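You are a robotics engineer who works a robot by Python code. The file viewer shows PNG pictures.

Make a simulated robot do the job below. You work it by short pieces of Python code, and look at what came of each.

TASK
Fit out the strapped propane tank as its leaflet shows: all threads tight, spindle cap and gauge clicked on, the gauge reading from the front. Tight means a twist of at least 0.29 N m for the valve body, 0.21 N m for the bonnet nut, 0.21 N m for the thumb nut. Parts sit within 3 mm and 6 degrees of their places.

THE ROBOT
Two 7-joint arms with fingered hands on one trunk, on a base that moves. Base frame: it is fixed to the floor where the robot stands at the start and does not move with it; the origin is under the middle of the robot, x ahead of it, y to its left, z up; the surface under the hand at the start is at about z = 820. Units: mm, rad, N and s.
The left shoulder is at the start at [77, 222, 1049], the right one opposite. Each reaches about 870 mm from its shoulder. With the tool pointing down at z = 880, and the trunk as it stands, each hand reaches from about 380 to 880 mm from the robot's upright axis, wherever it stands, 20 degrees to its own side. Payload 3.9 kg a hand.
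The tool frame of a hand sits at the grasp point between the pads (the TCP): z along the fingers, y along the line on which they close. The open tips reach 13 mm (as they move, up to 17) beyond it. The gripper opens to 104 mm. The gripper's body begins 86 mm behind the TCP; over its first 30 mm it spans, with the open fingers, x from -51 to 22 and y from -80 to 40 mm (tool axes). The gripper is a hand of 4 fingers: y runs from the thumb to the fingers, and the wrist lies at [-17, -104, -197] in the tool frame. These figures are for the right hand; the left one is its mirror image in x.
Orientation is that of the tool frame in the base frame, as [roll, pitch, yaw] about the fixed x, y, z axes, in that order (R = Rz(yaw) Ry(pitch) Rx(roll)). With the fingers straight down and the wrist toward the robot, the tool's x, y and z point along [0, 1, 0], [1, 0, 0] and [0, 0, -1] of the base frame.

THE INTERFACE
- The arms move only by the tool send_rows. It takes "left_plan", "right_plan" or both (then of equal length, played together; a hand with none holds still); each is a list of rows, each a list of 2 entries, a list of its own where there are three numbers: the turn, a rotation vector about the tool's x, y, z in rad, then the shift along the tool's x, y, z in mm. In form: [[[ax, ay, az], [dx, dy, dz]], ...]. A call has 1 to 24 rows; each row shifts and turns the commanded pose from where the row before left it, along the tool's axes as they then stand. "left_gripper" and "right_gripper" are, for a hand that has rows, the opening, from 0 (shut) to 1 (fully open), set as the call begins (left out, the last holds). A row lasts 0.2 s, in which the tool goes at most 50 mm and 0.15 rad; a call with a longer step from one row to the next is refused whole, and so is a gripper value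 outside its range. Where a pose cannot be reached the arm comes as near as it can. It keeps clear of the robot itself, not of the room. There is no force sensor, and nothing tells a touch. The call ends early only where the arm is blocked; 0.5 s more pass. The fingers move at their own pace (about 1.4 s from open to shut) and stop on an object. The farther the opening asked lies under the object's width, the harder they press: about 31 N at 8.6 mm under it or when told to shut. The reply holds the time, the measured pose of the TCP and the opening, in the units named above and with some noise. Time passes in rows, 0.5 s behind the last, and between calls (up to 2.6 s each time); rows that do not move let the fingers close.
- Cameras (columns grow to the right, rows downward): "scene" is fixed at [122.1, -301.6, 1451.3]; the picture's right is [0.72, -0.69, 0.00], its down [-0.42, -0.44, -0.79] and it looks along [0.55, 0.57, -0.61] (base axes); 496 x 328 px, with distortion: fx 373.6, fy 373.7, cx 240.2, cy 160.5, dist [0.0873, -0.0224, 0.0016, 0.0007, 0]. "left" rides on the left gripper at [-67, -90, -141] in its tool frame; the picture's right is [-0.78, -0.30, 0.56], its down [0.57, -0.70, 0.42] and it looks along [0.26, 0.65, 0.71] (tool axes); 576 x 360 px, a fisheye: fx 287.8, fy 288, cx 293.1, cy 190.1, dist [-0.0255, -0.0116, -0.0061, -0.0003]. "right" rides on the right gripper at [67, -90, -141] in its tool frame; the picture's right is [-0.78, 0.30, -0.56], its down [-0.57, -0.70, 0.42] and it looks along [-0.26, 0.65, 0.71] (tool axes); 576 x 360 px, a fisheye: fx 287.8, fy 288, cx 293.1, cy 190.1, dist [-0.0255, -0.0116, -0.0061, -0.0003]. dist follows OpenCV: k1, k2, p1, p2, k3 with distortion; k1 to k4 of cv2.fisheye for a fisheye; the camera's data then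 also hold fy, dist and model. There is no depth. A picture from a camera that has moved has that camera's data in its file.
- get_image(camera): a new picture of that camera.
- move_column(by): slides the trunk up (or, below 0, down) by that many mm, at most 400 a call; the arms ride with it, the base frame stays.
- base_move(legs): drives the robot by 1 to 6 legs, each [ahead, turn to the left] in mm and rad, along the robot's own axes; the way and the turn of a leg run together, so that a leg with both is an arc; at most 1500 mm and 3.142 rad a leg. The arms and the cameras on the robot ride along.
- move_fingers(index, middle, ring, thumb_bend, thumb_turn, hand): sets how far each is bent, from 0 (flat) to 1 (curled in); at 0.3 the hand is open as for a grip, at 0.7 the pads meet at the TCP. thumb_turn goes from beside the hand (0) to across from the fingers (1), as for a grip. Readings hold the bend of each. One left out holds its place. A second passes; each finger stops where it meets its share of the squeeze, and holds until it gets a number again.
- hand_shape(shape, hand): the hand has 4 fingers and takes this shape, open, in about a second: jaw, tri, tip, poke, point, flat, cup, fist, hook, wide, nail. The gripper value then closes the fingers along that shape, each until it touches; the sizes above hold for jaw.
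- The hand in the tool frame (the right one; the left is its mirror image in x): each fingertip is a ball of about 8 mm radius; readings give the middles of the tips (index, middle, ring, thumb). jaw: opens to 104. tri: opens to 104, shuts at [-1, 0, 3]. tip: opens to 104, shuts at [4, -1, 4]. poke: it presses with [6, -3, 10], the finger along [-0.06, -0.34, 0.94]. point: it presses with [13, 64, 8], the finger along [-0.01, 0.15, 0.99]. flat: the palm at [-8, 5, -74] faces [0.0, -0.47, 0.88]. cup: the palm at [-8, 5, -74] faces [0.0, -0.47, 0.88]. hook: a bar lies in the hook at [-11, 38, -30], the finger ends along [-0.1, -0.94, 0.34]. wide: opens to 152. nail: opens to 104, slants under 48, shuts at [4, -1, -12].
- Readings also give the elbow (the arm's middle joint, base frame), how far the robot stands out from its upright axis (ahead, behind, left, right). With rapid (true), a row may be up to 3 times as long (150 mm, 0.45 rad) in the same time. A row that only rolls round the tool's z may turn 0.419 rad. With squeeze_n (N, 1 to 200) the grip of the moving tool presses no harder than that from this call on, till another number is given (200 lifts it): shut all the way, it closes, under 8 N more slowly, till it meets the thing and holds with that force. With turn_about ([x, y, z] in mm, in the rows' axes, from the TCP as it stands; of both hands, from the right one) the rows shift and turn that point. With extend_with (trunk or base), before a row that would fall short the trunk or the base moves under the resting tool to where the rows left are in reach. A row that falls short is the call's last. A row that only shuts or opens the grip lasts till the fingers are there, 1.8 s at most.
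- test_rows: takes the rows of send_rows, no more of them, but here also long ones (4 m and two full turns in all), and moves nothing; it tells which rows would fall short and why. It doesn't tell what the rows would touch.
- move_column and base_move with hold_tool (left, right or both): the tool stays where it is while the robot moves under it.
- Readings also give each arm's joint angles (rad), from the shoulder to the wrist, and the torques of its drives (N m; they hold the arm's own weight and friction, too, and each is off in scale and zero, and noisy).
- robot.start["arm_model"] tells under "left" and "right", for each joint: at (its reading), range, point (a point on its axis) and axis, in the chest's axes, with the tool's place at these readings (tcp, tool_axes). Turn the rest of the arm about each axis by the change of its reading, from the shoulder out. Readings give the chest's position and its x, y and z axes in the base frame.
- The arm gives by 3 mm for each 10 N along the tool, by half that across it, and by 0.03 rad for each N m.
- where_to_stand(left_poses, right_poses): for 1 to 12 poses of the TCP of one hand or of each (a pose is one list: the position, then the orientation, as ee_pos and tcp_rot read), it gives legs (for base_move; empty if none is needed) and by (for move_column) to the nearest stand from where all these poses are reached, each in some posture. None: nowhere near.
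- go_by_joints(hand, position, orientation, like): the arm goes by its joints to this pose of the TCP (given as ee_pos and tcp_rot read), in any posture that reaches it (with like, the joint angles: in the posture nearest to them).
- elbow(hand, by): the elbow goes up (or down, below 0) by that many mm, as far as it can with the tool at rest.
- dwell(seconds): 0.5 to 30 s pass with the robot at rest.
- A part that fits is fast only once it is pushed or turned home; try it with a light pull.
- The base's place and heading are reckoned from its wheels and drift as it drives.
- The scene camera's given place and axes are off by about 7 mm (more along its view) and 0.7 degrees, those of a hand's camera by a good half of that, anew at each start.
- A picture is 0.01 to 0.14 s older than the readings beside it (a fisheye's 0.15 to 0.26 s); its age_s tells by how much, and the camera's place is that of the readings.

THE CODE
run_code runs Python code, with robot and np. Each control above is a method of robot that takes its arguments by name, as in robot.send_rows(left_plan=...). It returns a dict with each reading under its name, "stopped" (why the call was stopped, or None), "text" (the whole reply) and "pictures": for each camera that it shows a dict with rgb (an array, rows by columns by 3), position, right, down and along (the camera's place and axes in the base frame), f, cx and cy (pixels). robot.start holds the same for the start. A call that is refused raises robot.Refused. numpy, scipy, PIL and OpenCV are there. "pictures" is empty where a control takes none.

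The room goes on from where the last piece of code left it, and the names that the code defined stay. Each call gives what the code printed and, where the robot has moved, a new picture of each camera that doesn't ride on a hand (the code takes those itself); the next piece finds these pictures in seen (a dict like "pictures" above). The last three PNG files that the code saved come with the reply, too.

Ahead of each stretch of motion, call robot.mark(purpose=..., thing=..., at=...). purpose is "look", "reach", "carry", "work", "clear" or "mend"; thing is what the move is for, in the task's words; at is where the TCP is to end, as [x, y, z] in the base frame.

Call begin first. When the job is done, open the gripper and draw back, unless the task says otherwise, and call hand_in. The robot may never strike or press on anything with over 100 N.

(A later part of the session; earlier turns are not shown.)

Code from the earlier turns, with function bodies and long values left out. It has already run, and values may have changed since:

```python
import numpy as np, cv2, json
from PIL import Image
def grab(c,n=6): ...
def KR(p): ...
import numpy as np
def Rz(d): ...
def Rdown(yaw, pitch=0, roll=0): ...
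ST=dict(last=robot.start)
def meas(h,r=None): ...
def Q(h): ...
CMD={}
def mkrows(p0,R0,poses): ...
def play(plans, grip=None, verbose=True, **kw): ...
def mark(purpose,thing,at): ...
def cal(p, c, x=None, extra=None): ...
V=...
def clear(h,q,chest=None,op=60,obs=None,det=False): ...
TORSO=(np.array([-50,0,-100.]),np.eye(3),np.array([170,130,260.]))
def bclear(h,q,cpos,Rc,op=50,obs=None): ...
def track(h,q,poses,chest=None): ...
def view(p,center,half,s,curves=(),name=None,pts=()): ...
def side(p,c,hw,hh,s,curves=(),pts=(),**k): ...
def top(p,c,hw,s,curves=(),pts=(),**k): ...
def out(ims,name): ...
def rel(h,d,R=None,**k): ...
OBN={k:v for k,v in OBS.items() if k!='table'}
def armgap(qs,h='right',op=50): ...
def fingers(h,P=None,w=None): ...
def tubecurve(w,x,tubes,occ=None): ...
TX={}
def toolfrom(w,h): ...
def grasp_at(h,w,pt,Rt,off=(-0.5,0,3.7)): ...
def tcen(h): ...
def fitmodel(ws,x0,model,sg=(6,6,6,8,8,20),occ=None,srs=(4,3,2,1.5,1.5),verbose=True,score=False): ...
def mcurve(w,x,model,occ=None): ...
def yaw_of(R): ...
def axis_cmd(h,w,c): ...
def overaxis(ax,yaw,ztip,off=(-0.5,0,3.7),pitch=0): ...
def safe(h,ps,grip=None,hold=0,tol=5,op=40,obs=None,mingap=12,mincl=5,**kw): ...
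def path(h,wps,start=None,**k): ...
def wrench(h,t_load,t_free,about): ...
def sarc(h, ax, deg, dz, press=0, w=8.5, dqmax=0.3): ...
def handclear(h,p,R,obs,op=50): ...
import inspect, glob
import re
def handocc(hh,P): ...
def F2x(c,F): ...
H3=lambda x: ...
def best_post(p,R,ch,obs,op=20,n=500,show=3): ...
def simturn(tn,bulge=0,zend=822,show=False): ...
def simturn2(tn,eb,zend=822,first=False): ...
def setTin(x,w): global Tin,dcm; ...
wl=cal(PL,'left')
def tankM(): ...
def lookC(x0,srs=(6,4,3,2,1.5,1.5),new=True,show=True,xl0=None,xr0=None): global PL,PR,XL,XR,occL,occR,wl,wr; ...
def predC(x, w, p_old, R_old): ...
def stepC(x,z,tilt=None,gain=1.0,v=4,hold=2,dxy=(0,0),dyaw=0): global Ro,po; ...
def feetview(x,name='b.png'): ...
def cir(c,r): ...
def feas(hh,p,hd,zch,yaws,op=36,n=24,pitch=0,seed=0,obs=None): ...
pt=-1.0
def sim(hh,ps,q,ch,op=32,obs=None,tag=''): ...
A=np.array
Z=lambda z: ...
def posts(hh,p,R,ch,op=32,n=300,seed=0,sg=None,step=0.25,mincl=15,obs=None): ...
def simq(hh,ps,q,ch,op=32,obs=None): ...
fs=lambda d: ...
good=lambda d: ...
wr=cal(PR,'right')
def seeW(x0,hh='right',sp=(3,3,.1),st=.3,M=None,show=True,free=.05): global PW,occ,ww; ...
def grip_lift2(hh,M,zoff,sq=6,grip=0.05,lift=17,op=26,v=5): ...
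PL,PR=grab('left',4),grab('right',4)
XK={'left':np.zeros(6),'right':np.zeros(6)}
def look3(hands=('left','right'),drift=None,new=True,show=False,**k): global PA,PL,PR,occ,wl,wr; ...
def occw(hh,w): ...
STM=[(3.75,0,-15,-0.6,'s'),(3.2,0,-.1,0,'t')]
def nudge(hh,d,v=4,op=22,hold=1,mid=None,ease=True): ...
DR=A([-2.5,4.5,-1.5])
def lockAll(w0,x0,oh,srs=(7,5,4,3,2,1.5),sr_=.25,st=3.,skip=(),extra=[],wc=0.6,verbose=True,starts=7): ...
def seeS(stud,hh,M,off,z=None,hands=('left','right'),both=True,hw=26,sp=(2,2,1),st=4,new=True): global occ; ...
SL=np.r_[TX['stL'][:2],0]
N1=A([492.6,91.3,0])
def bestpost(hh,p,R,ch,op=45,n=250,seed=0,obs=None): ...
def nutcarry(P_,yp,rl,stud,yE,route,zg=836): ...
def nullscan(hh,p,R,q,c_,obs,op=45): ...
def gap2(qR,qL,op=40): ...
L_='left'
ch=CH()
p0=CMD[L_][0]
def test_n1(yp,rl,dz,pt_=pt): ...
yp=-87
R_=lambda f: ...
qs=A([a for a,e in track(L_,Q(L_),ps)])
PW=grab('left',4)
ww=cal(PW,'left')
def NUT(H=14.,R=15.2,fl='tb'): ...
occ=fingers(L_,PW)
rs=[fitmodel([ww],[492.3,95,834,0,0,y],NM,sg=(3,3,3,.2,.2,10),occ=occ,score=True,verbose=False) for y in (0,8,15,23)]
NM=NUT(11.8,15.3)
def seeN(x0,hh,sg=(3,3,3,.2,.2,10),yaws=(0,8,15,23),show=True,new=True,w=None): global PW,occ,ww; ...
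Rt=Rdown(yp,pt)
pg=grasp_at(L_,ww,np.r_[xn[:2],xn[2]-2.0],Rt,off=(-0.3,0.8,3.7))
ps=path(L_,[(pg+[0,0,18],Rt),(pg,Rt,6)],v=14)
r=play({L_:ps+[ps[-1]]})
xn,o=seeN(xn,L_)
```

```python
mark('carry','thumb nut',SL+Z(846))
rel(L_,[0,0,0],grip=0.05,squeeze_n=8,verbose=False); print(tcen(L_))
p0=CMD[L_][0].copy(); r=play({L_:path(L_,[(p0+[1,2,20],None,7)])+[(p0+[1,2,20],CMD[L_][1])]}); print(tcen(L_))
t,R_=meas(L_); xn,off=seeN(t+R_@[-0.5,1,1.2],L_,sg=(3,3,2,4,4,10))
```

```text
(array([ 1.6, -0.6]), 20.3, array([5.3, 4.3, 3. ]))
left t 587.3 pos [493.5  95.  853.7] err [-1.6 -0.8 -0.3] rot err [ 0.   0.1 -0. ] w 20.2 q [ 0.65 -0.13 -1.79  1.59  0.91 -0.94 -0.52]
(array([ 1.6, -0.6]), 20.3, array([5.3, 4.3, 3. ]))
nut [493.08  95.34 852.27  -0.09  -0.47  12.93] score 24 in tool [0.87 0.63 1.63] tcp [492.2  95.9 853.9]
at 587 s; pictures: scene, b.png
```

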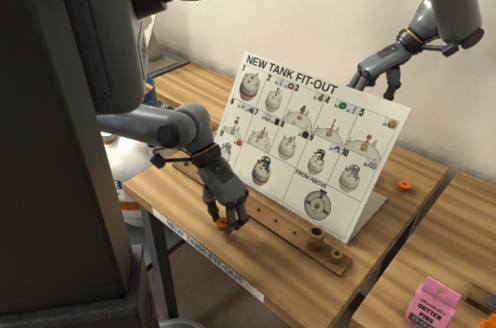

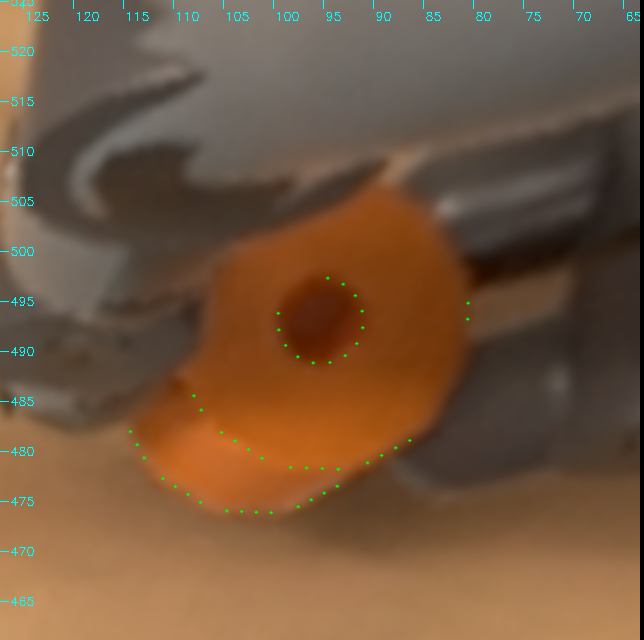

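```python
def thumbocc(hh,w):
    o=occw(hh,w); return o[0][14:],o[1][14:]
def seeNS(stud,hh,off,hands=None,sg=(1.5,1.5,1,3,3,10),hw=26,new=True,yaws=(0,8,15,23),x0=None,held=True):
    global occ
    hands=hands or (hh,); look3(hands=hands,new=new,skip=(stud,)); w=wr if hh=='right' else wl; o_=wl if hh=='right' else wr
    occ=thumbocc(hh,w); t,R_=toolfrom(w,hh); c0=t+R_@off if x0 is None else x0
    rs=[fitmodel([w],np.r_[c0[:3],0,0,y],NM,sg=sg,occ=occ,score=True,verbose=False) for y in yaws]; x,s=max(rs,key=lambda a:a[1])
    print('nut',x.round(2),'score %d'%s,'in tool',(R_.T@(x[:3]-t)).round(2),'to stud',(x[:3]-TX[stud]).round(2))
    c=np.r_[TX[stud][:2],(x[2]+842)/2-2]; cv=lambda w_:[mcurve(w_,x,NM,occ),tubecurve(w_,TX[stud],STM),cir(np.r_[TX[stud][:2],828.4],12.6)]
    out(([side(o_,c,hw,hw,320/hw,cv(o_),tick=5)] if len(hands)>1 else [])+[top(w,c,hw,320/hw,cv(w),tick=5,gain=.8),top(w,c,hw,320/hw,[],tick=5,gain=.8)],'a.png'); return x
TX['stL'][:2]+=[0.4,-0.3]; SL=np.r_[TX['stL'][:2],0]
DL=A([0.3,2.5,-1.5]); yE=18; p0=CMD[L_][0]; R_=lambda f:Rdown(yp+(yE-yp)*f,pt)
ps=path(L_,[(np.r_[p0[0]+8,p0[1]+30,880],None),(A([520,215,895.]),R_(0)),(A([495,410,905.]),R_(.35)),(A([440,620,905.]),R_(.78)),(A([490,752,897.]),R_(1)),overaxis(SL-DL,yE,890,off,pt),overaxis(SL-DL,yE,872,off,pt)+(10,)],v=43,rad=1.2)
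qs=A([a for a,e in track(L_,Q(L_),ps)]); print(len(ps),min(clear(L_,q,None,24,OBN) for q in qs),qs[-1].round(2))
r=robot.test_rows(left_plan=mkrows(*CMD[L_],ps[:24])); print(r['text'].split('\n')[0]); assert 'every row' in r['text']
r=play({L_:ps+[ps[-1]]}); assert not r['stopped']
XK['left']=np.r_[0,0,0,KR(cal(grab('left',1),'left'))[1]@DL]
x=seeNS('stL',L_,off,hw=34)
```

```text
23 20.49764602110247 [ 0.63  0.57 -1.    1.39  0.66 -0.74  0.34]
every row is in reach
left t 592.3 pos [575.8 736.7 873.1] err [-0.  -0.6 -0.5] rot err [-0.1  0.  -0.3] w 19.2 q [ 0.58  0.53 -0.92  1.39  0.64 -0.77  0.27]
lock [-0.43  0.26 -0.03 -1.49 -0.04  2.13] inl 492/823 world shift [ 1.2  2.2 -0.7] [312, 304, 318, 315, 283, 276, 321]
nut [574.85 741.88 870.06  -0.24  -0.13   2.  ] score 41 in tool [1.11 0.72 1.51] to stud [-1.6   1.08 28.46]
at 592 s; pictures: scene, a.png
```

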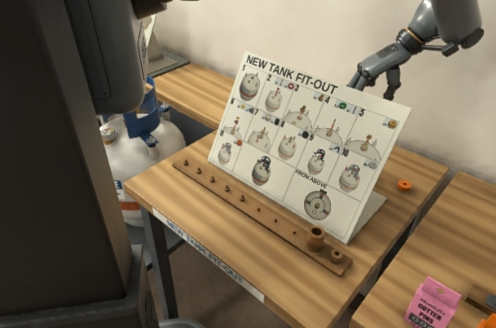

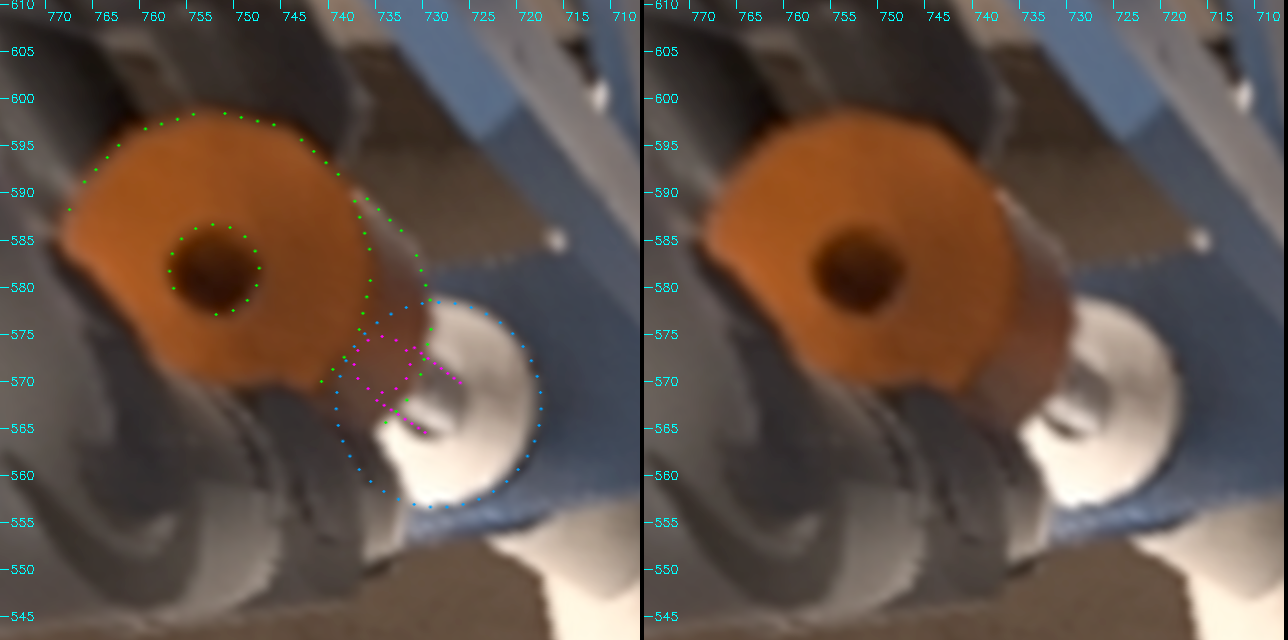

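```python
off=A([1.05,0.7,1.55])
nudge(L_,[1.6,-1.1,-13],v=4,mid=-8,op=24)
x=seeNS('stL',L_,off,yaws=(x[5]-3,x[5]+3),hw=30)
```

```text
left t 593.6 pos [576.4 736.1 860.8] err [-1.  -0.1  0.2] rot err [-0.1  0.  -0.3] w 19.1 q [ 0.58  0.51 -0.93  1.34  0.63 -0.74  0.26]
lock [-0.37  0.24 -0.01 -2.54 -0.39  2.25] inl 449/761 world shift [ 1.7  3.  -0.1] [296, 295, 296, 294, 297, 293, 292]
nut [576.39 740.32 856.93  -0.46  -0.15   2.36] score 38 in tool [0.99 0.56 1.63] to stud [-0.06 -0.48 15.33]
at 594 s; pictures: scene, a.png
```

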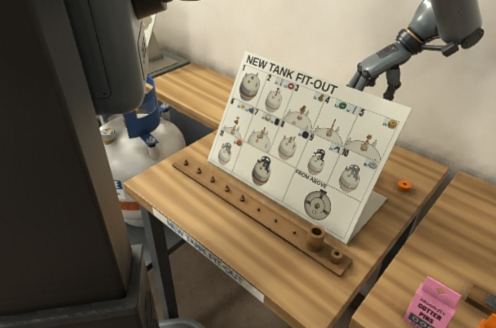

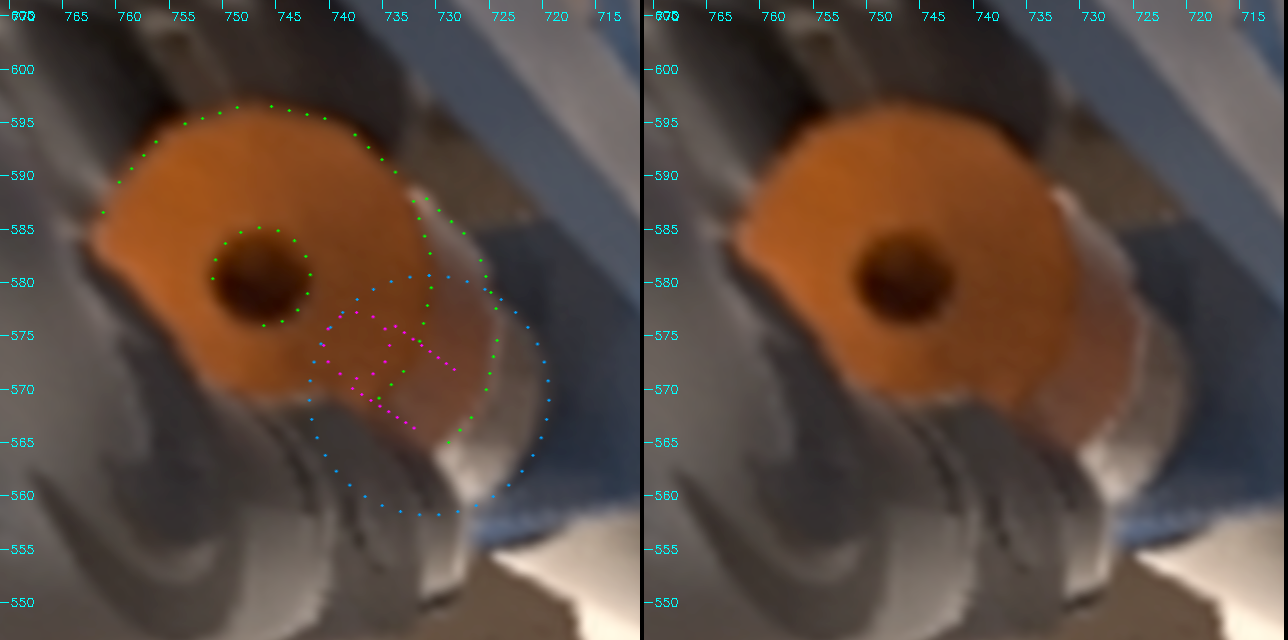

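```python
tqf=A(ST['last']['left_joint torques'])
nudge(L_,[0,0.4,-8],v=2.5,mid=-1.5,op=24,ease=False); print(tcen(L_),A(ST['last']['left_joint torques'])-tqf)
x=seeNS('stL',L_,off,yaws=(x[5]-3,x[5]+3),hw=30)
```

```text
left t 594.7 pos [577.6 736.8 858.8] err [0.2 0.2 6.2] rot err [ 0.  -0.3 -0.3] w 21.0 q [ 0.58  0.5  -0.93  1.32  0.63 -0.73  0.26]
Traceback (most recent call last):
  File "code349", line 2, in <module>
    nudge(L_,[0,0.4,-8],v=2.5,mid=-1.5,op=24,ease=False); print(tcen(L_),A(ST['last']['left_joint torques'])-tqf)
    ~~~~~^^^^^^^^^^^^^^^^^^^^^^^^^^^^^^^^^^^^^^^^^^^^^^^
  File "code309", line 11, in nudge
    return safe(hh,path(hh,wp,ease=ease),hold=hold,op=op)
AssertionError: the hand is not where it should be
at 595 s; pictures: scene
```

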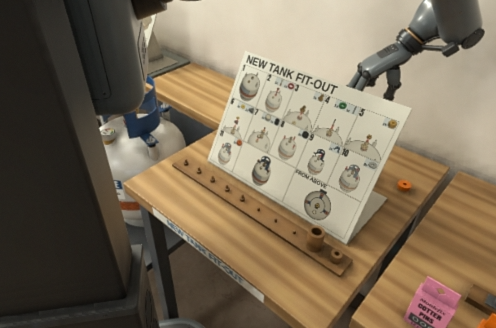

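```python
print(tcen(L_),A(ST['last']['left_joint torques'])-tqf,wrench(L_,ST['last']['left_joint torques'],tqf,meas(L_)[0]))
x=seeNS('stL',L_,off,yaws=(x[5]-3,x[5]+3),hw=30,sg=(2,2,3,4,4,10))
```

```text
(array([ 1.6, -0.6]), 20.4, array([3.7, 2.7, 2.9])) [-6.03  0.25 -1.81 -2.68  0.49 -1.09 -0.09] (array([-2.53, -0.39, -7.34,  0.  , -0.17,  0.01]), array([2.33, 1.38, 1.68, 0.3 , 0.35, 0.2 ]))
lock [-0.39  0.22 -0.06 -1.17  1.19  2.87] inl 424/754 world shift [ 0.6  2.6 -1.9] [283, 285, 286, 288, 284, 281, 287]
nut [576.69 741.45 854.75  -0.81  -0.16   2.99] score 42 in tool [1.62 0.58 0.52] to stud [ 0.24  0.65 13.15]
at 595 s; pictures: a.png
```

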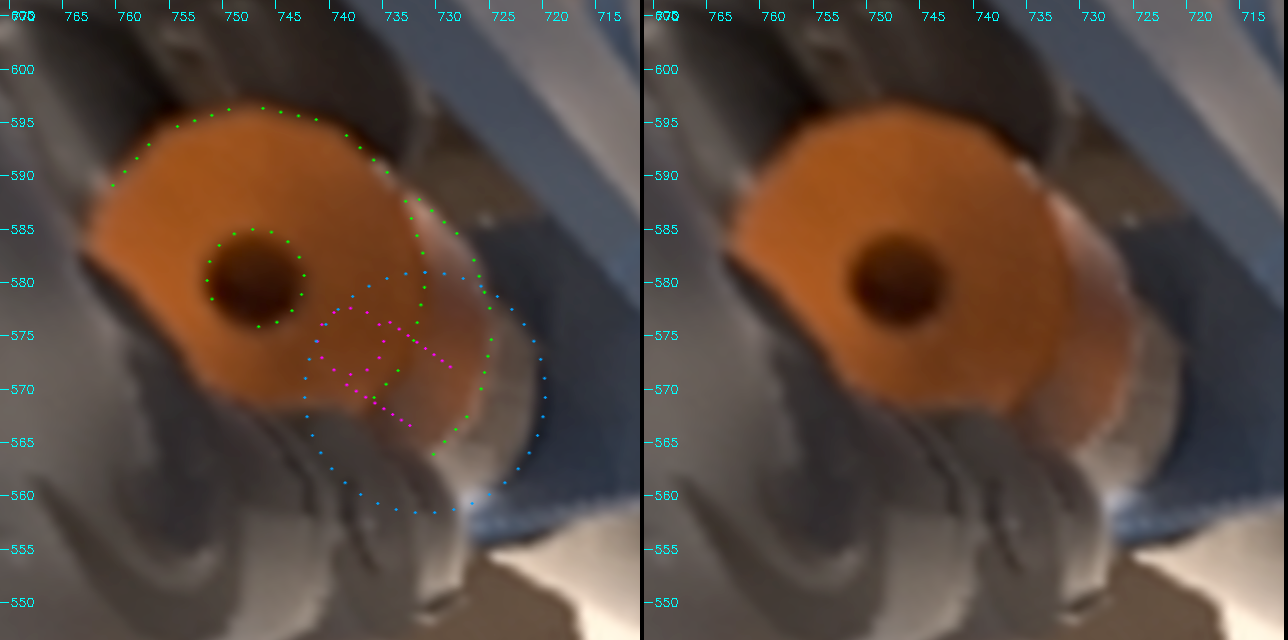

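```python
mark('mend','thumb nut',SL+Z(848))
p0=CMD[L_][0].copy()
r=play({L_:path(L_,[(p0+[0,0,6],None,3),(p0+[-0.3,-0.7,7.5],None,2)],ease=False)})
x=seeNS('stL',L_,off,yaws=(x[5]-3,x[5]+3),hw=30,sg=(2,2,2,4,4,10))
```

```text
left t 595.8 pos [577.1 735.5 860.6] err [-0.  -0.4  0.5] rot err [-0.   0.  -0.3] w 18.6 q [ 0.58  0.5  -0.93  1.34  0.63 -0.74  0.26]
lock [-0.38  0.24  0.   -0.32  1.66  3.33] inl 452/757 world shift [ 0.4  2.3 -2.9] [295, 291, 292, 301, 258, 285, 298]
nut [576.46 740.18 855.19   0.07  -0.65   1.76] score 40 in tool [1.44 0.88 1.24] to stud [ 0.01 -0.62 13.59]
at 596 s; pictures: scene, a.png
```

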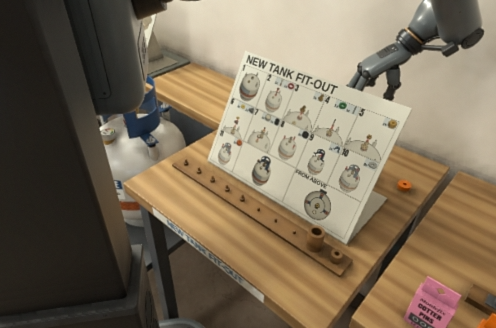

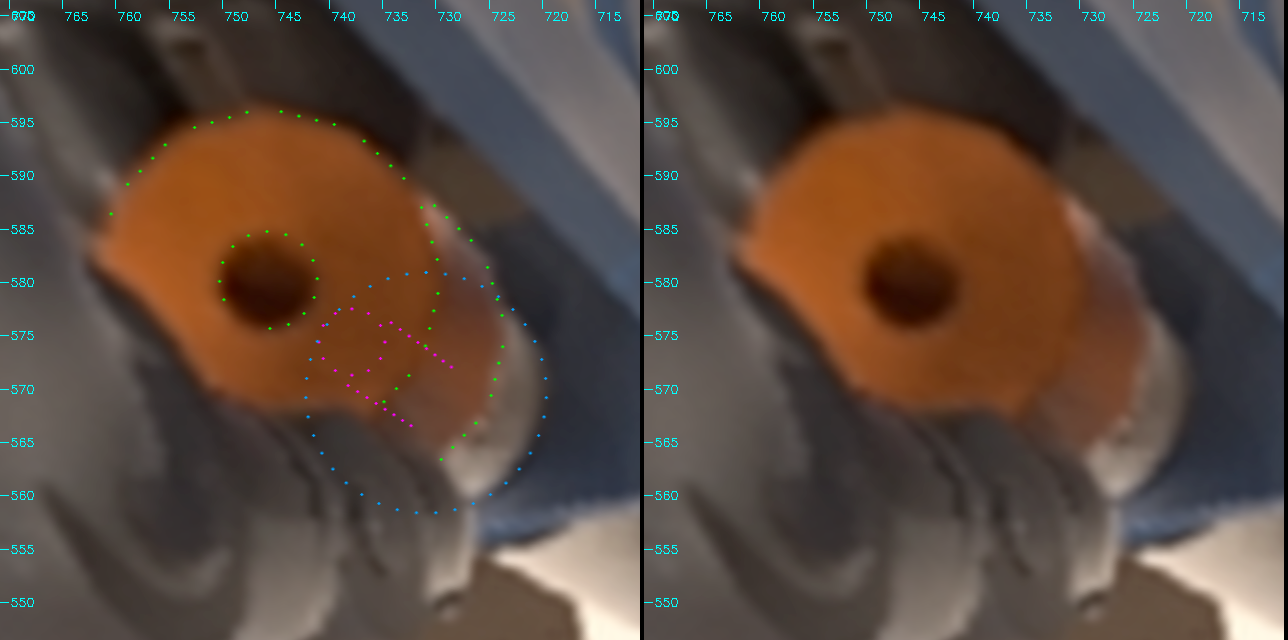

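```python
p0=CMD[L_][0].copy()
r=play({L_:path(L_,[(p0+[-0.3,0,-4.5],None,1.5)],ease=False)}); print(A(ST['last']['left_joint torques'])-tqf)
x=seeNS('stL',L_,A([1.4,.8,1.3]),yaws=(x[5]-3,x[5]+3),hw=30,sg=(2,2,2,4,4,10))
```

```text
left t 597.1 pos [578.  735.8 857.8] err [ 1.2 -0.1  2.2] rot err [ 0.  -0.1 -0.3] w 20.6 q [ 0.58  0.5  -0.93  1.33  0.63 -0.73  0.26]
[-4.11  1.1  -0.97 -1.4   0.18 -0.77 -0.05]
lock [-0.41  0.26 -0.05 -2.01  0.4   3.62] inl 434/754 world shift [ 1.7  3.4 -1.7] [273, 272, 250, 272, 245, 240, 270]
nut [576.85 740.71 854.38  -0.31  -0.26   2.06] score 39 in tool [1.45 1.04 1.28] to stud [ 0.4  -0.09 12.78]
at 597 s; pictures: scene, a.png
```

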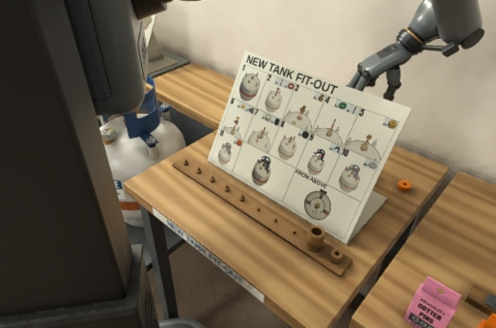

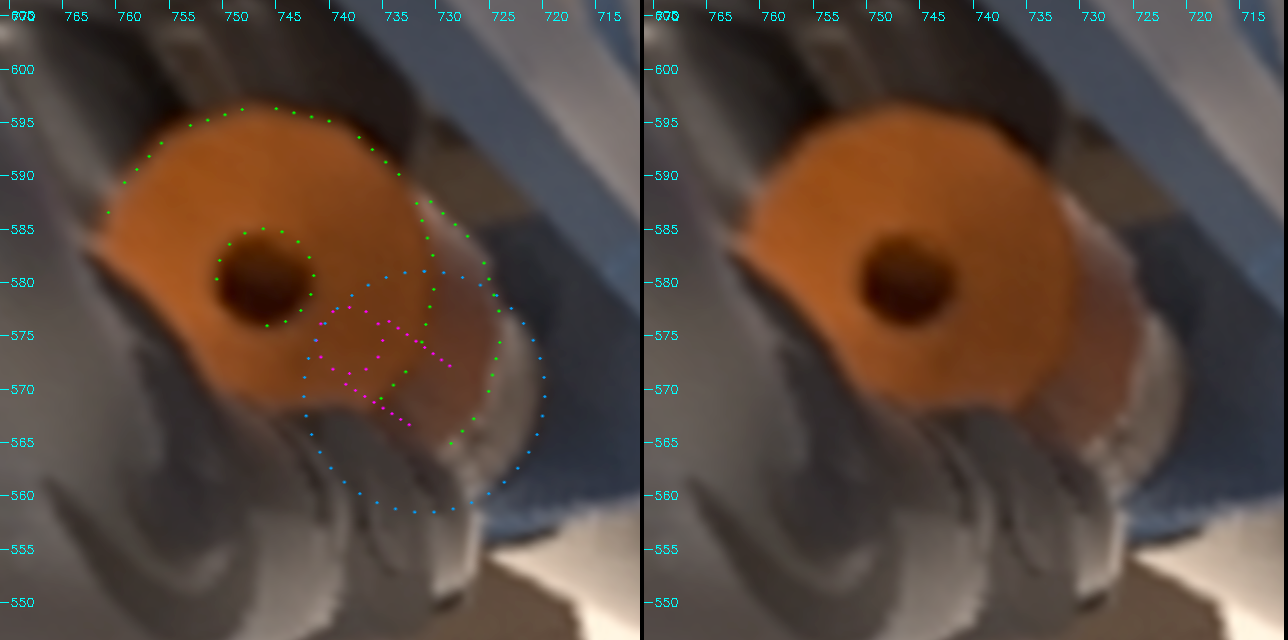

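```python
mark('work','thumb nut',CMD[L_][0])
print([(y,handclear(L_,*overaxis(SL,y,854,(1.4,1,1.3),pt),OBN,op=26)[0]) for y in range(-30,70,10)])
ax=axis_cmd(L_,wl,np.r_[x[:2]+[-0.3,0],0])[:2]; print(ax)
ps=sarc(L_,ax,-32,-0.5,0,w=5); print(len(ps)); safe(L_,ps,hold=1,op=26,tol=6); print(tcen(L_),A(ST['last']['left_joint torques'])-tqf)
x=seeNS('stL',L_,A([1.4,.8,1.3]),hw=30,sg=(2,2,2,4,4,10))
```

```text
[(-30, -4), (-20, 2), (-10, 7), (0, 12), (10, 18), (20, 21), (30, 17), (40, 11), (50, 5), (60, 0)]
[577.06601066 737.57229156]
8
BAD e 0.000 lim 0.91(j2) cl 1@7 gap 317 dq 0.14 q4min 1.14 q6min 0.69 [ 0.78  0.53 -1.01  1.14  1.37 -0.77 -0.68] {'collar': (2, 23), 'tank': (54, 20), 'vbody': (64, 22), 'wheel': (59, 23), 'cap': (80, 23), 'outlet': (51, 21)}
Traceback (most recent call last):
  File "code353", line 4, in <module>
    ps=sarc(L_,ax,-32,-0.5,0,w=5); print(len(ps)); safe(L_,ps,hold=1,op=26,tol=6); print(tcen(L_),A(ST['last']['left_joint torques'])-tqf)
                                                   ~~~~^^^^^^^^^^^^^^^^^^^^^^^^^^
AssertionError: path refused by my check
at 597 s; pictures: none, as the robot has not moved
```

```python
ps=sarc(L_,ax,-24,-0.5,0,w=5); print(len(ps)); safe(L_,ps,hold=1,op=26,tol=6,mincl=3); print(tcen(L_),A(ST['last']['left_joint torques'])-tqf)
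x=seeNS('stL',L_,A([1.4,.8,1.3]),hw=30,sg=(2,2,2,4,4,10))
```

```text
6
left t 598.6 pos [577.8 736.2 857.3] err [1.6 0.1 2.2] rot err [ 0.1 -0.4  0.1] w 21.4 q [ 0.72  0.55 -1.    1.23  1.19 -0.72 -0.42]
(array([ 0.1, -0.1]), 19.9, array([4.2, 4.1, 1.6])) [-2.32  1.09 -1.09 -3.11  0.32 -1.07 -0.1 ]
lock [-0.55  0.36 -0.75 -2.86 -0.81  5.22] inl 306/830 world shift [ 5.1  2.6 -1.8] [192, 196, 169, 245, 182, 181, 194]
nut [581.29 741.25 855.12  -0.79   0.09  11.54] score 42 in tool [1.64 1.   0.27] to stud [ 4.84  0.45 13.52]
at 599 s; pictures: scene, a.png
```

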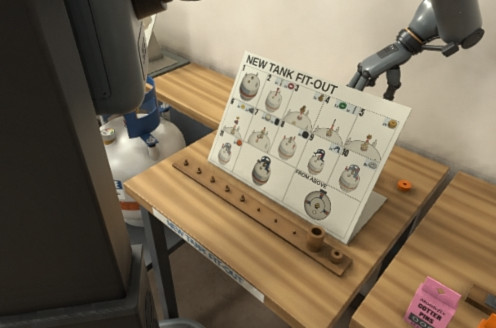

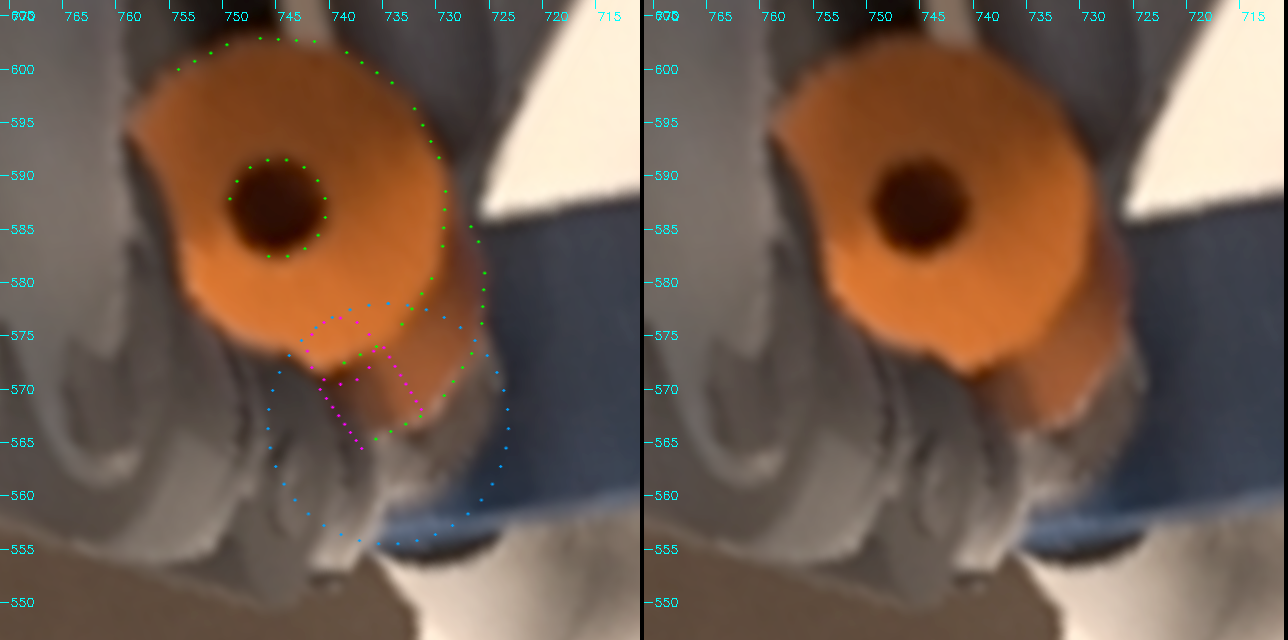

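```python
XK['left']=np.r_[-0.4,0.26,-0.05,KR(cal(PL,'left'))[1]@A([1,3,-1.7])]
WEX=[(np.r_[TX[k][:2],828.4],[(12.6,0,-1.8,0,'tb')]) for k in ('stL','stR','stB')]
x=seeNS('stL',L_,A([1.4,.8,1.0]),hw=30,sg=(2,2,2,4,4,10),new=False)
out([view(wl,(390,180),180,3,[PA['left']])],'c.png')
```

```text
lock [-0.76  0.48 -0.62 -4.39  0.44  2.14] inl 273/829 world shift [2.8 3.9 0.7] [179, 216, 171, 211, 141, 167, 216]
nut [578.25 742.68 857.49  -0.6    0.24  11.37] score 41 in tool [1.56 0.86 0.11] to stud [ 1.8   1.88 15.89]
at 599 s; pictures: a.png, c.png
```

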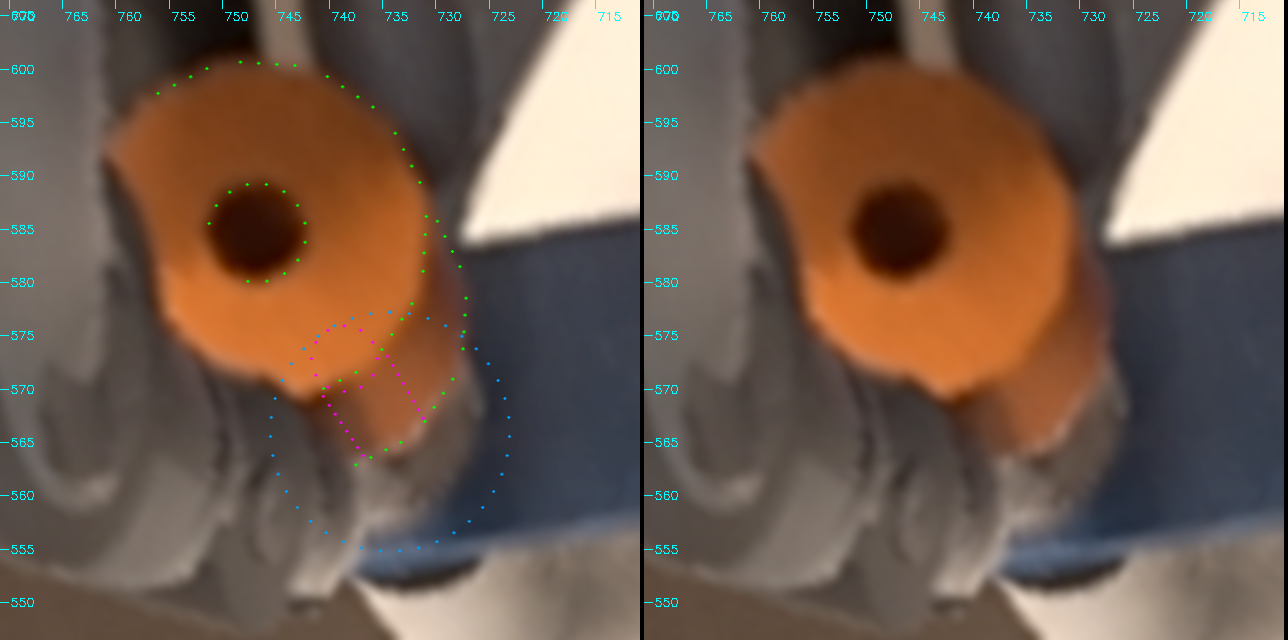

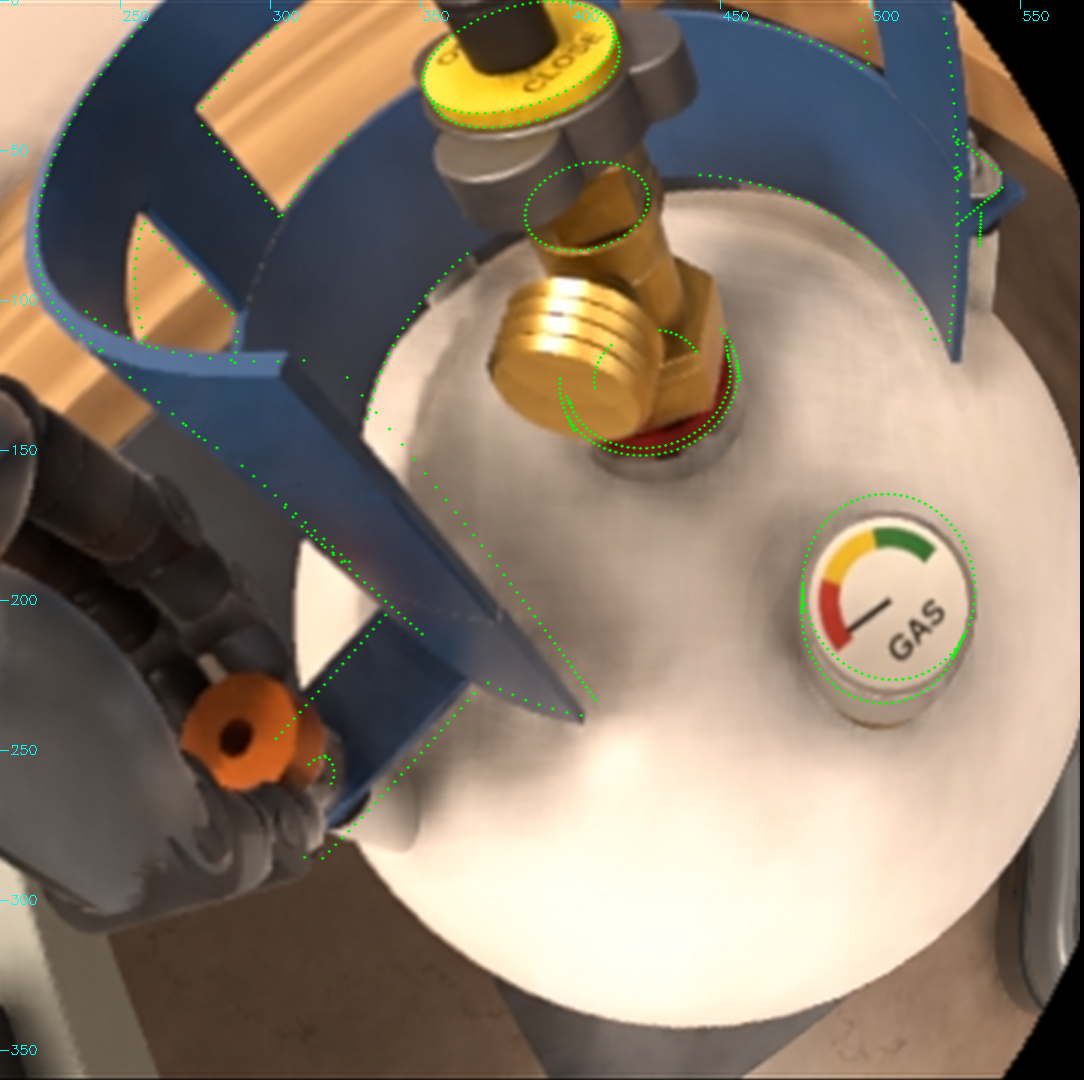

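```python
r=robot.get_image(camera='left'); print({k:v for k,v in r['pictures']['left'].items() if k in('age_s',)}, r['text'][:300])
oL=handocc('left',PL); w0=cal(PL,'left'); best=[]
for rz in (-3,-1.5,0,1.5,3):
    # turn of the whole hand about the vertical through the stud
    Rr=Rz(rz); w1=dict(w0); w1['position']=SL+Rr@(w0['position']-SL)+[1,3,-1.7]
    for k in ('right','down','along'): w1[k]=Rr@w0[k]
    w,x_,Pa=lockAll(w1,A([-0.4,0.26,-0.05,0,0,0]),oL,starts=1,sr_=.5,skip=('stL',)); best.append((rz,w,Pa))
    t,R_=toolfrom(w,L_); print(rz,t.round(1),'yaw',yaw_of(R_))
print(yaw_of(meas(L_)[1]),yaw_of(CMD[L_][1]))
```

```text
{'age_s': 0.243} taken
lock [ 0.65 -0.64  0.47 -0.15  1.89 -2.17] inl 164/835 world shift [-2.5  1.   0.9] [81]
-3 [577.8 741.5 859.7] yaw -9.388573631192427
lock [ 0.79 -0.97 -0.21  2.02  2.08  1.47] inl 212/837 world shift [-1.1  0.2 -3. ] [123]
-1.5 [579.8 740.9 856.2] yaw -7.344907305505064
lock [-0.49  0.7   0.51 -4.73 -2.24  1.1 ] inl 304/819 world shift [4.  2.3 2.8] [200]
0 [580.1 742.  858.2] yaw -6.347270992742075
lock [-0.81  0.03 -1.01  1.59 -1.39 -0.17] inl 511/843 world shift [ 0.2 -2.1 -0.2] [306]
1.5 [576.  739.1 855.6] yaw -3.3051586198257206
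lock [-0.05  0.58  0.05  0.54  1.24 -0.94] inl 521/842 world shift [-1.6  0.1 -0.1] [314]
3 [575.8 739.1 855.7] yaw -3.211478143499833
-5.8879748663919145 -6.000000000000009
at 599 s; pictures: none, as the robot has not moved
```

```python
wl=best[-1][1]; occ=thumbocc(L_,wl); t,R_=toolfrom(wl,L_)
rs=[fitmodel([wl],np.r_[t+R_@[1.5,.9,.5],0,0,y],NM,sg=(2,2,2,4,4,10),occ=occ,score=True,verbose=False) for y in (0,8,15,23)]; x,s=max(rs,key=lambda a:a[1]); print(x.round(2),s,(x[:3]-TX['stL']).round(2),R_.T@(x[:3]-t))
c=np.r_[TX['stL'][:2],846]; out([top(wl,c,30,11,[mcurve(wl,x,NM,occ),tubecurve(wl,TX['stL'],STM),cir(np.r_[TX['stL'][:2],828.4],12.6)],tick=5,gain=.8),view(wl,(390,180),180,2,[best[-1][2]])],'a.png')
print([k for k in V.keys()][:80])
```

```text
[576.53 740.49 855.97  -0.66   0.17  13.04] 42.28935 [ 0.08 -0.31 14.37] [ 1.40597585  0.6196848  -0.24056708]
['S', 'L0', 'R0', 'L1', 'R1', 'R2', 'R3', 'R4', 'TR', 'R7', 'L7', 'TL', 'L8', 'R8', 'R9', 'R16', 'R20', 'R21', 'R22', 'L23']
at 599 s; pictures: a.png
```

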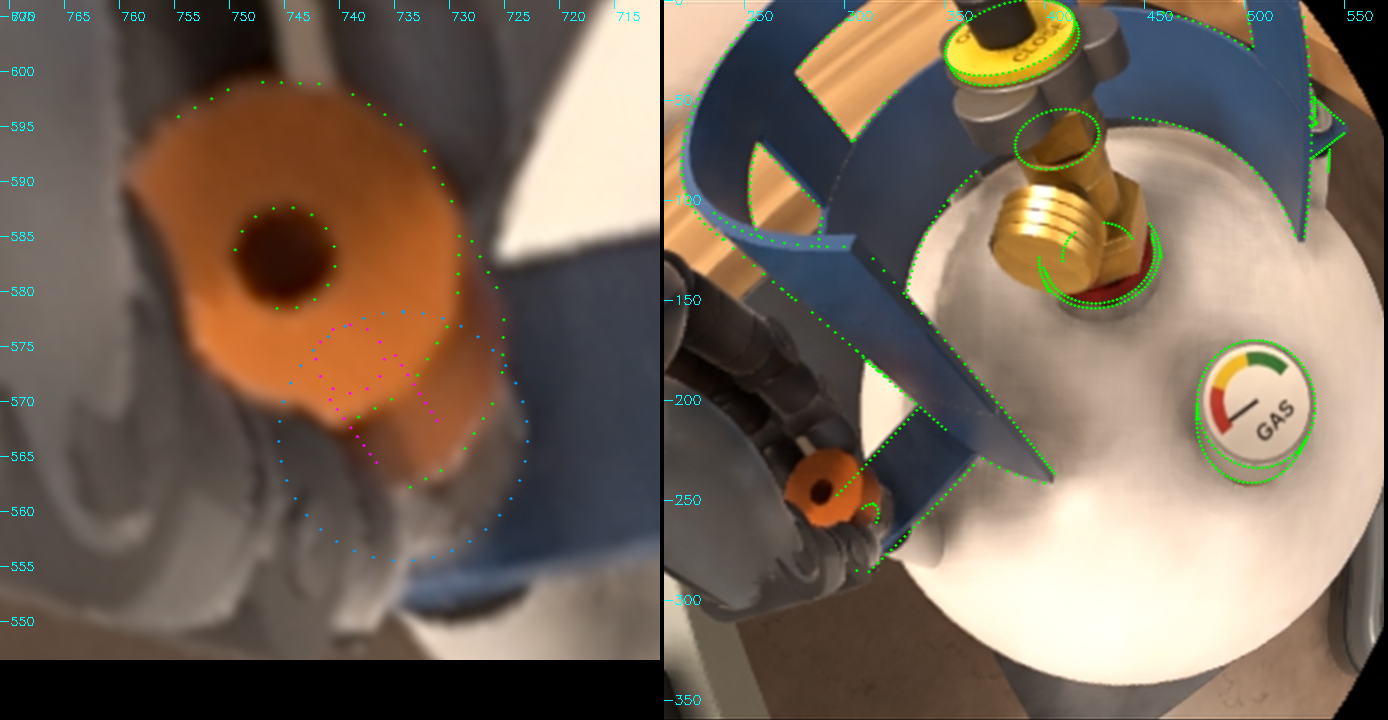

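```python
def lockY(hh,P,about,rzs=(-3,-1.5,0,1.5,3),dr=None,skip=(),extra=[]):
    o=handocc(hh,P); w0=cal(P,hh); L=[]; dr=(DL if hh=='left' else DR) if dr is None else dr; about=np.r_[about[:2],0]
    import io,contextlib
    for rz in rzs:
        Rr=Rz(rz); w1=dict(w0); w1['position']=about+Rr@(w0['position']-about)+dr
        for k in ('right','down','along'): w1[k]=Rr@w0[k]
        f=io.StringIO()
        with contextlib.redirect_stdout(f): w,x_,Pa=lockAll(w1,np.zeros(6),o,starts=3,sr_=.6,skip=skip,extra=extra)
        n,N_=map(int,re.search(r'inl (\d+)/(\d+)',f.getvalue()).groups()); L.append((n,N_,w,Pa))
    n,N_,w,Pa=max(L,key=lambda a:a[0]); t,R_=toolfrom(w,hh); print('lock inl',[a[0] for a in L],'/',N_,'tcp',t.round(1),'yaw %.1f (cmd %.1f)'%(yaw_of(R_),yaw_of(CMD[hh][1])),'cmd-real',(CMD[hh][0]-t).round(1)); return w,Pa
def nutlook(stud,hh,c0=None,off=None,sg=(2,2,2,4,4,10),hw=30,new=True,rzs=(-3,-1.5,0,1.5,3),occf=None):
    global PW,ww,occ
    if new: PW=grab(hh,4)
    ww,Pa=lockY(hh,PW,TX[stud],skip=(stud,),rzs=rzs); occ=(occf or thumbocc)(hh,ww); t,R_=toolfrom(ww,hh); c0=t+R_@off if c0 is None else c0
    rs=[fitmodel([ww],np.r_[c0[:3],0,0,y],NM,sg=sg,occ=occ,score=True,verbose=False) for y in (0,8,15,23)]; x,s=max(rs,key=lambda a:a[1])
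    print('nut',x.round(2),'score %d'%s,'in tool',(R_.T@(x[:3]-t)).round(2),'to stud',(x[:3]-TX[stud]).round(2))
    c=np.r_[TX[stud][:2],(x[2]+842)/2-2]; out([top(ww,c,hw,320/hw,[mcurve(ww,x,NM,occ),tubecurve(ww,TX[stud],STM),cir(np.r_[TX[stud][:2],828.4],12.6)],tick=5,gain=.8),top(ww,c,hw,320/hw,[],tick=5,gain=.8)],'a.png'); return x
p0=CMD[L_][0].copy()
r=play({L_:path(L_,[(p0+[0,0,7.5],None,2.5)],ease=False)+[(p0+[0,0,7.5],CMD[L_][1])]}); print(tcen(L_),A(ST['last']['left_joint torques'])-tqf)
x=nutlook('stL',L_,off=A([1.4,.8,1.3]))
```

```text
left t 599.7 pos [576.  737.6 862.5] err [-0.2  1.5 -0.1] rot err [ 0.1  0.1 -0.1] w 19.1 q [ 0.72  0.56 -1.    1.25  1.18 -0.73 -0.41]
(array([ 0. , -0.7]), 20.4, array([5.4, 4.1, 3.2])) [ 1.54  1.68  0.47 -1.14  0.26 -0.22  0.03]
lock inl [359, 518, 518, 519, 285] / 847 tcp [574.9 738.8 859.3] yaw -5.8 (cmd -6.0) cmd-real [ 1.3 -2.6  3.3]
nut [575.39 740.15 858.55  -1.28   0.77   3.82] score 41 in tool [1.43 0.41 0.74] to stud [-1.06 -0.65 16.95]
at 600 s; pictures: scene, a.png
```

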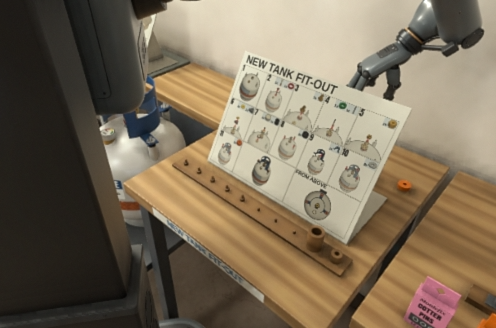

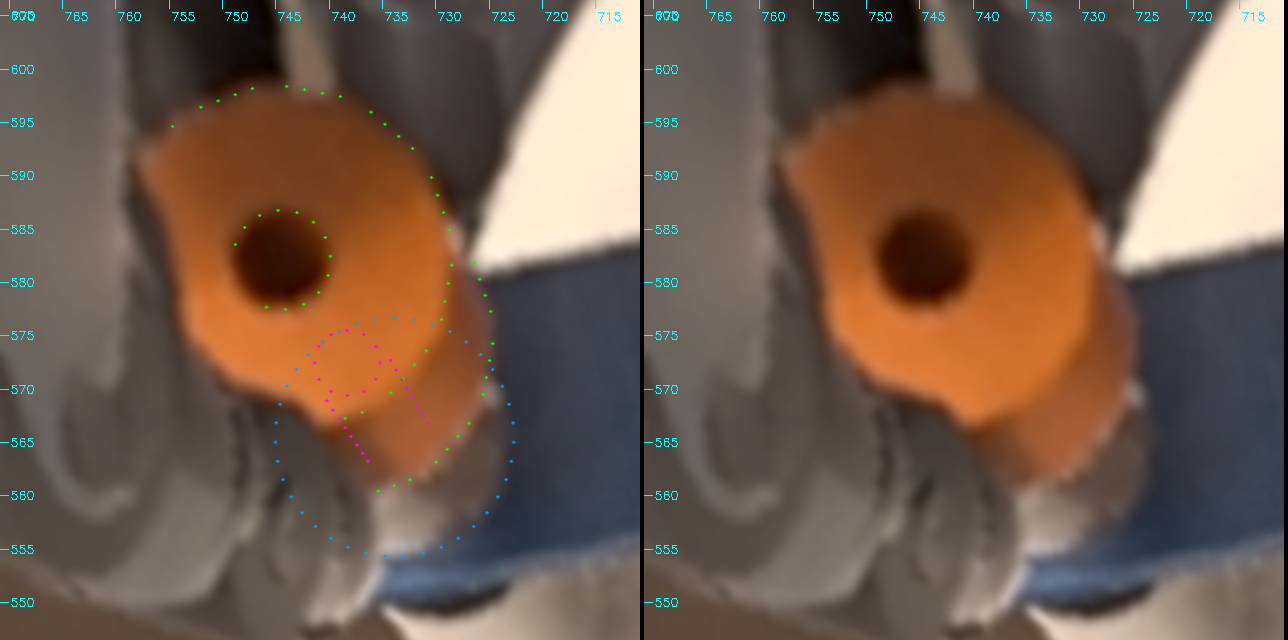

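```python
from scipy import ndimage as ndi
tiles=[]
PRn=grab('right',4); allv=[(k,(v[0] if isinstance(v,(tuple,list)) else v)) for k,v in V.items()]+[('Rnow',PRn),('scene',grab('scene',8))]
for k,p in allv:
    if not isinstance(p,dict) or 'rgb' not in p: continue
    hsv=cv2.cvtColor(p['rgb'],cv2.COLOR_RGB2HSV).astype(int); mk=(hsv[...,0]>=8)&(hsv[...,0]<=17)&(hsv[...,1]>185)&(hsv[...,2]>170); lb,n=ndi.label(mk)
    for i,s in enumerate(ndi.find_objects(lb)):
        a=(lb[s]==i+1).sum(); hh_,ww_=s[0].stop-s[0].start,s[1].stop-s[1].start
        if a>45 and .55<hh_/ww_<1.8 and a>.5*hh_*ww_:
            cy,cx=(s[0].start+s[0].stop)//2,(s[1].start+s[1].stop)//2; r_=int(max(hh_,ww_)*.9)+2
            im=np.pad(p['rgb'],((60,60),(60,60),(0,0)))[cy+60-r_:cy+60+r_,cx+60-r_:cx+60+r_]
            if im.size: im=cv2.resize(im,(260,260),interpolation=cv2.INTER_CUBIC); cv2.putText(im,'%s %d,%d'%(k,cx,cy),(4,18),0,.6,(255,255,255),2); tiles.append(im)
print(len(tiles)); tiles=tiles[:24]; tiles+=[np.zeros((260,260,3),np.uint8)]*(-len(tiles)%6)
Image.fromarray(np.vstack([np.hstack(tiles[i:i+6]) for i in range(0,len(tiles),6)])).save('c.png')
print(sorted(glob.glob('/workdir/runs/start0/*.png')))
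```

```text
10
['/workdir/runs/start0/a.png', '/workdir/runs/start0/b.png', '/workdir/runs/start0/c.png', '/workdir/runs/start0/left.png', '/workdir/runs/start0/right.png', '/workdir/runs/start0/s.png', '/workdir/runs/start0/scene.png']
at 600 s; pictures: c.png
```

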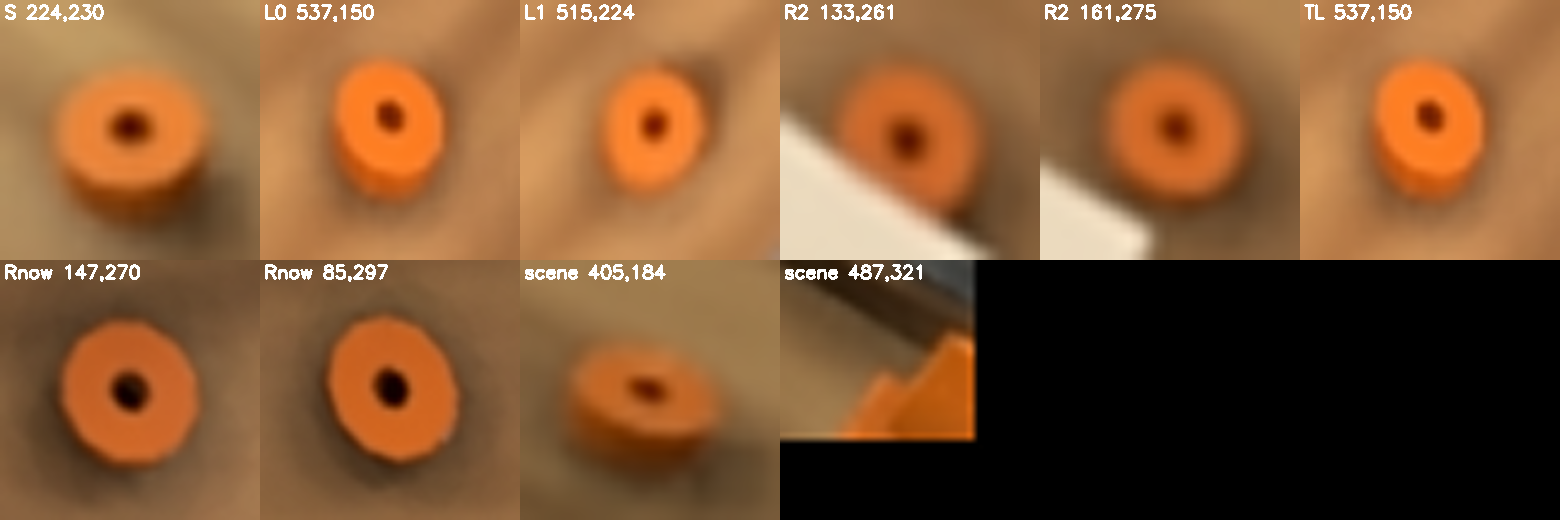

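```python
NM=NUT(11.8,15.1); NM[1]=('c',4.25,0,-.2,0,'t')
x=nutlook('stL',L_,off=A([0.5,-.4,-1.0]),new=False,rzs=(-1,0,1),sg=(3,3,3,3,3,10))
```

```text
lock inl [509, 518, 522] / 848 tcp [574.9 738.8 859.3] yaw -5.8 (cmd -6.0) cmd-real [ 1.3 -2.6  3.4]
nut [573.63 739.02 861.23  -0.64   0.62   8.52] score 43 in tool [ 0.14 -1.37 -1.94] to stud [-2.82 -1.78 19.63]
at 600 s; pictures: a.png
```

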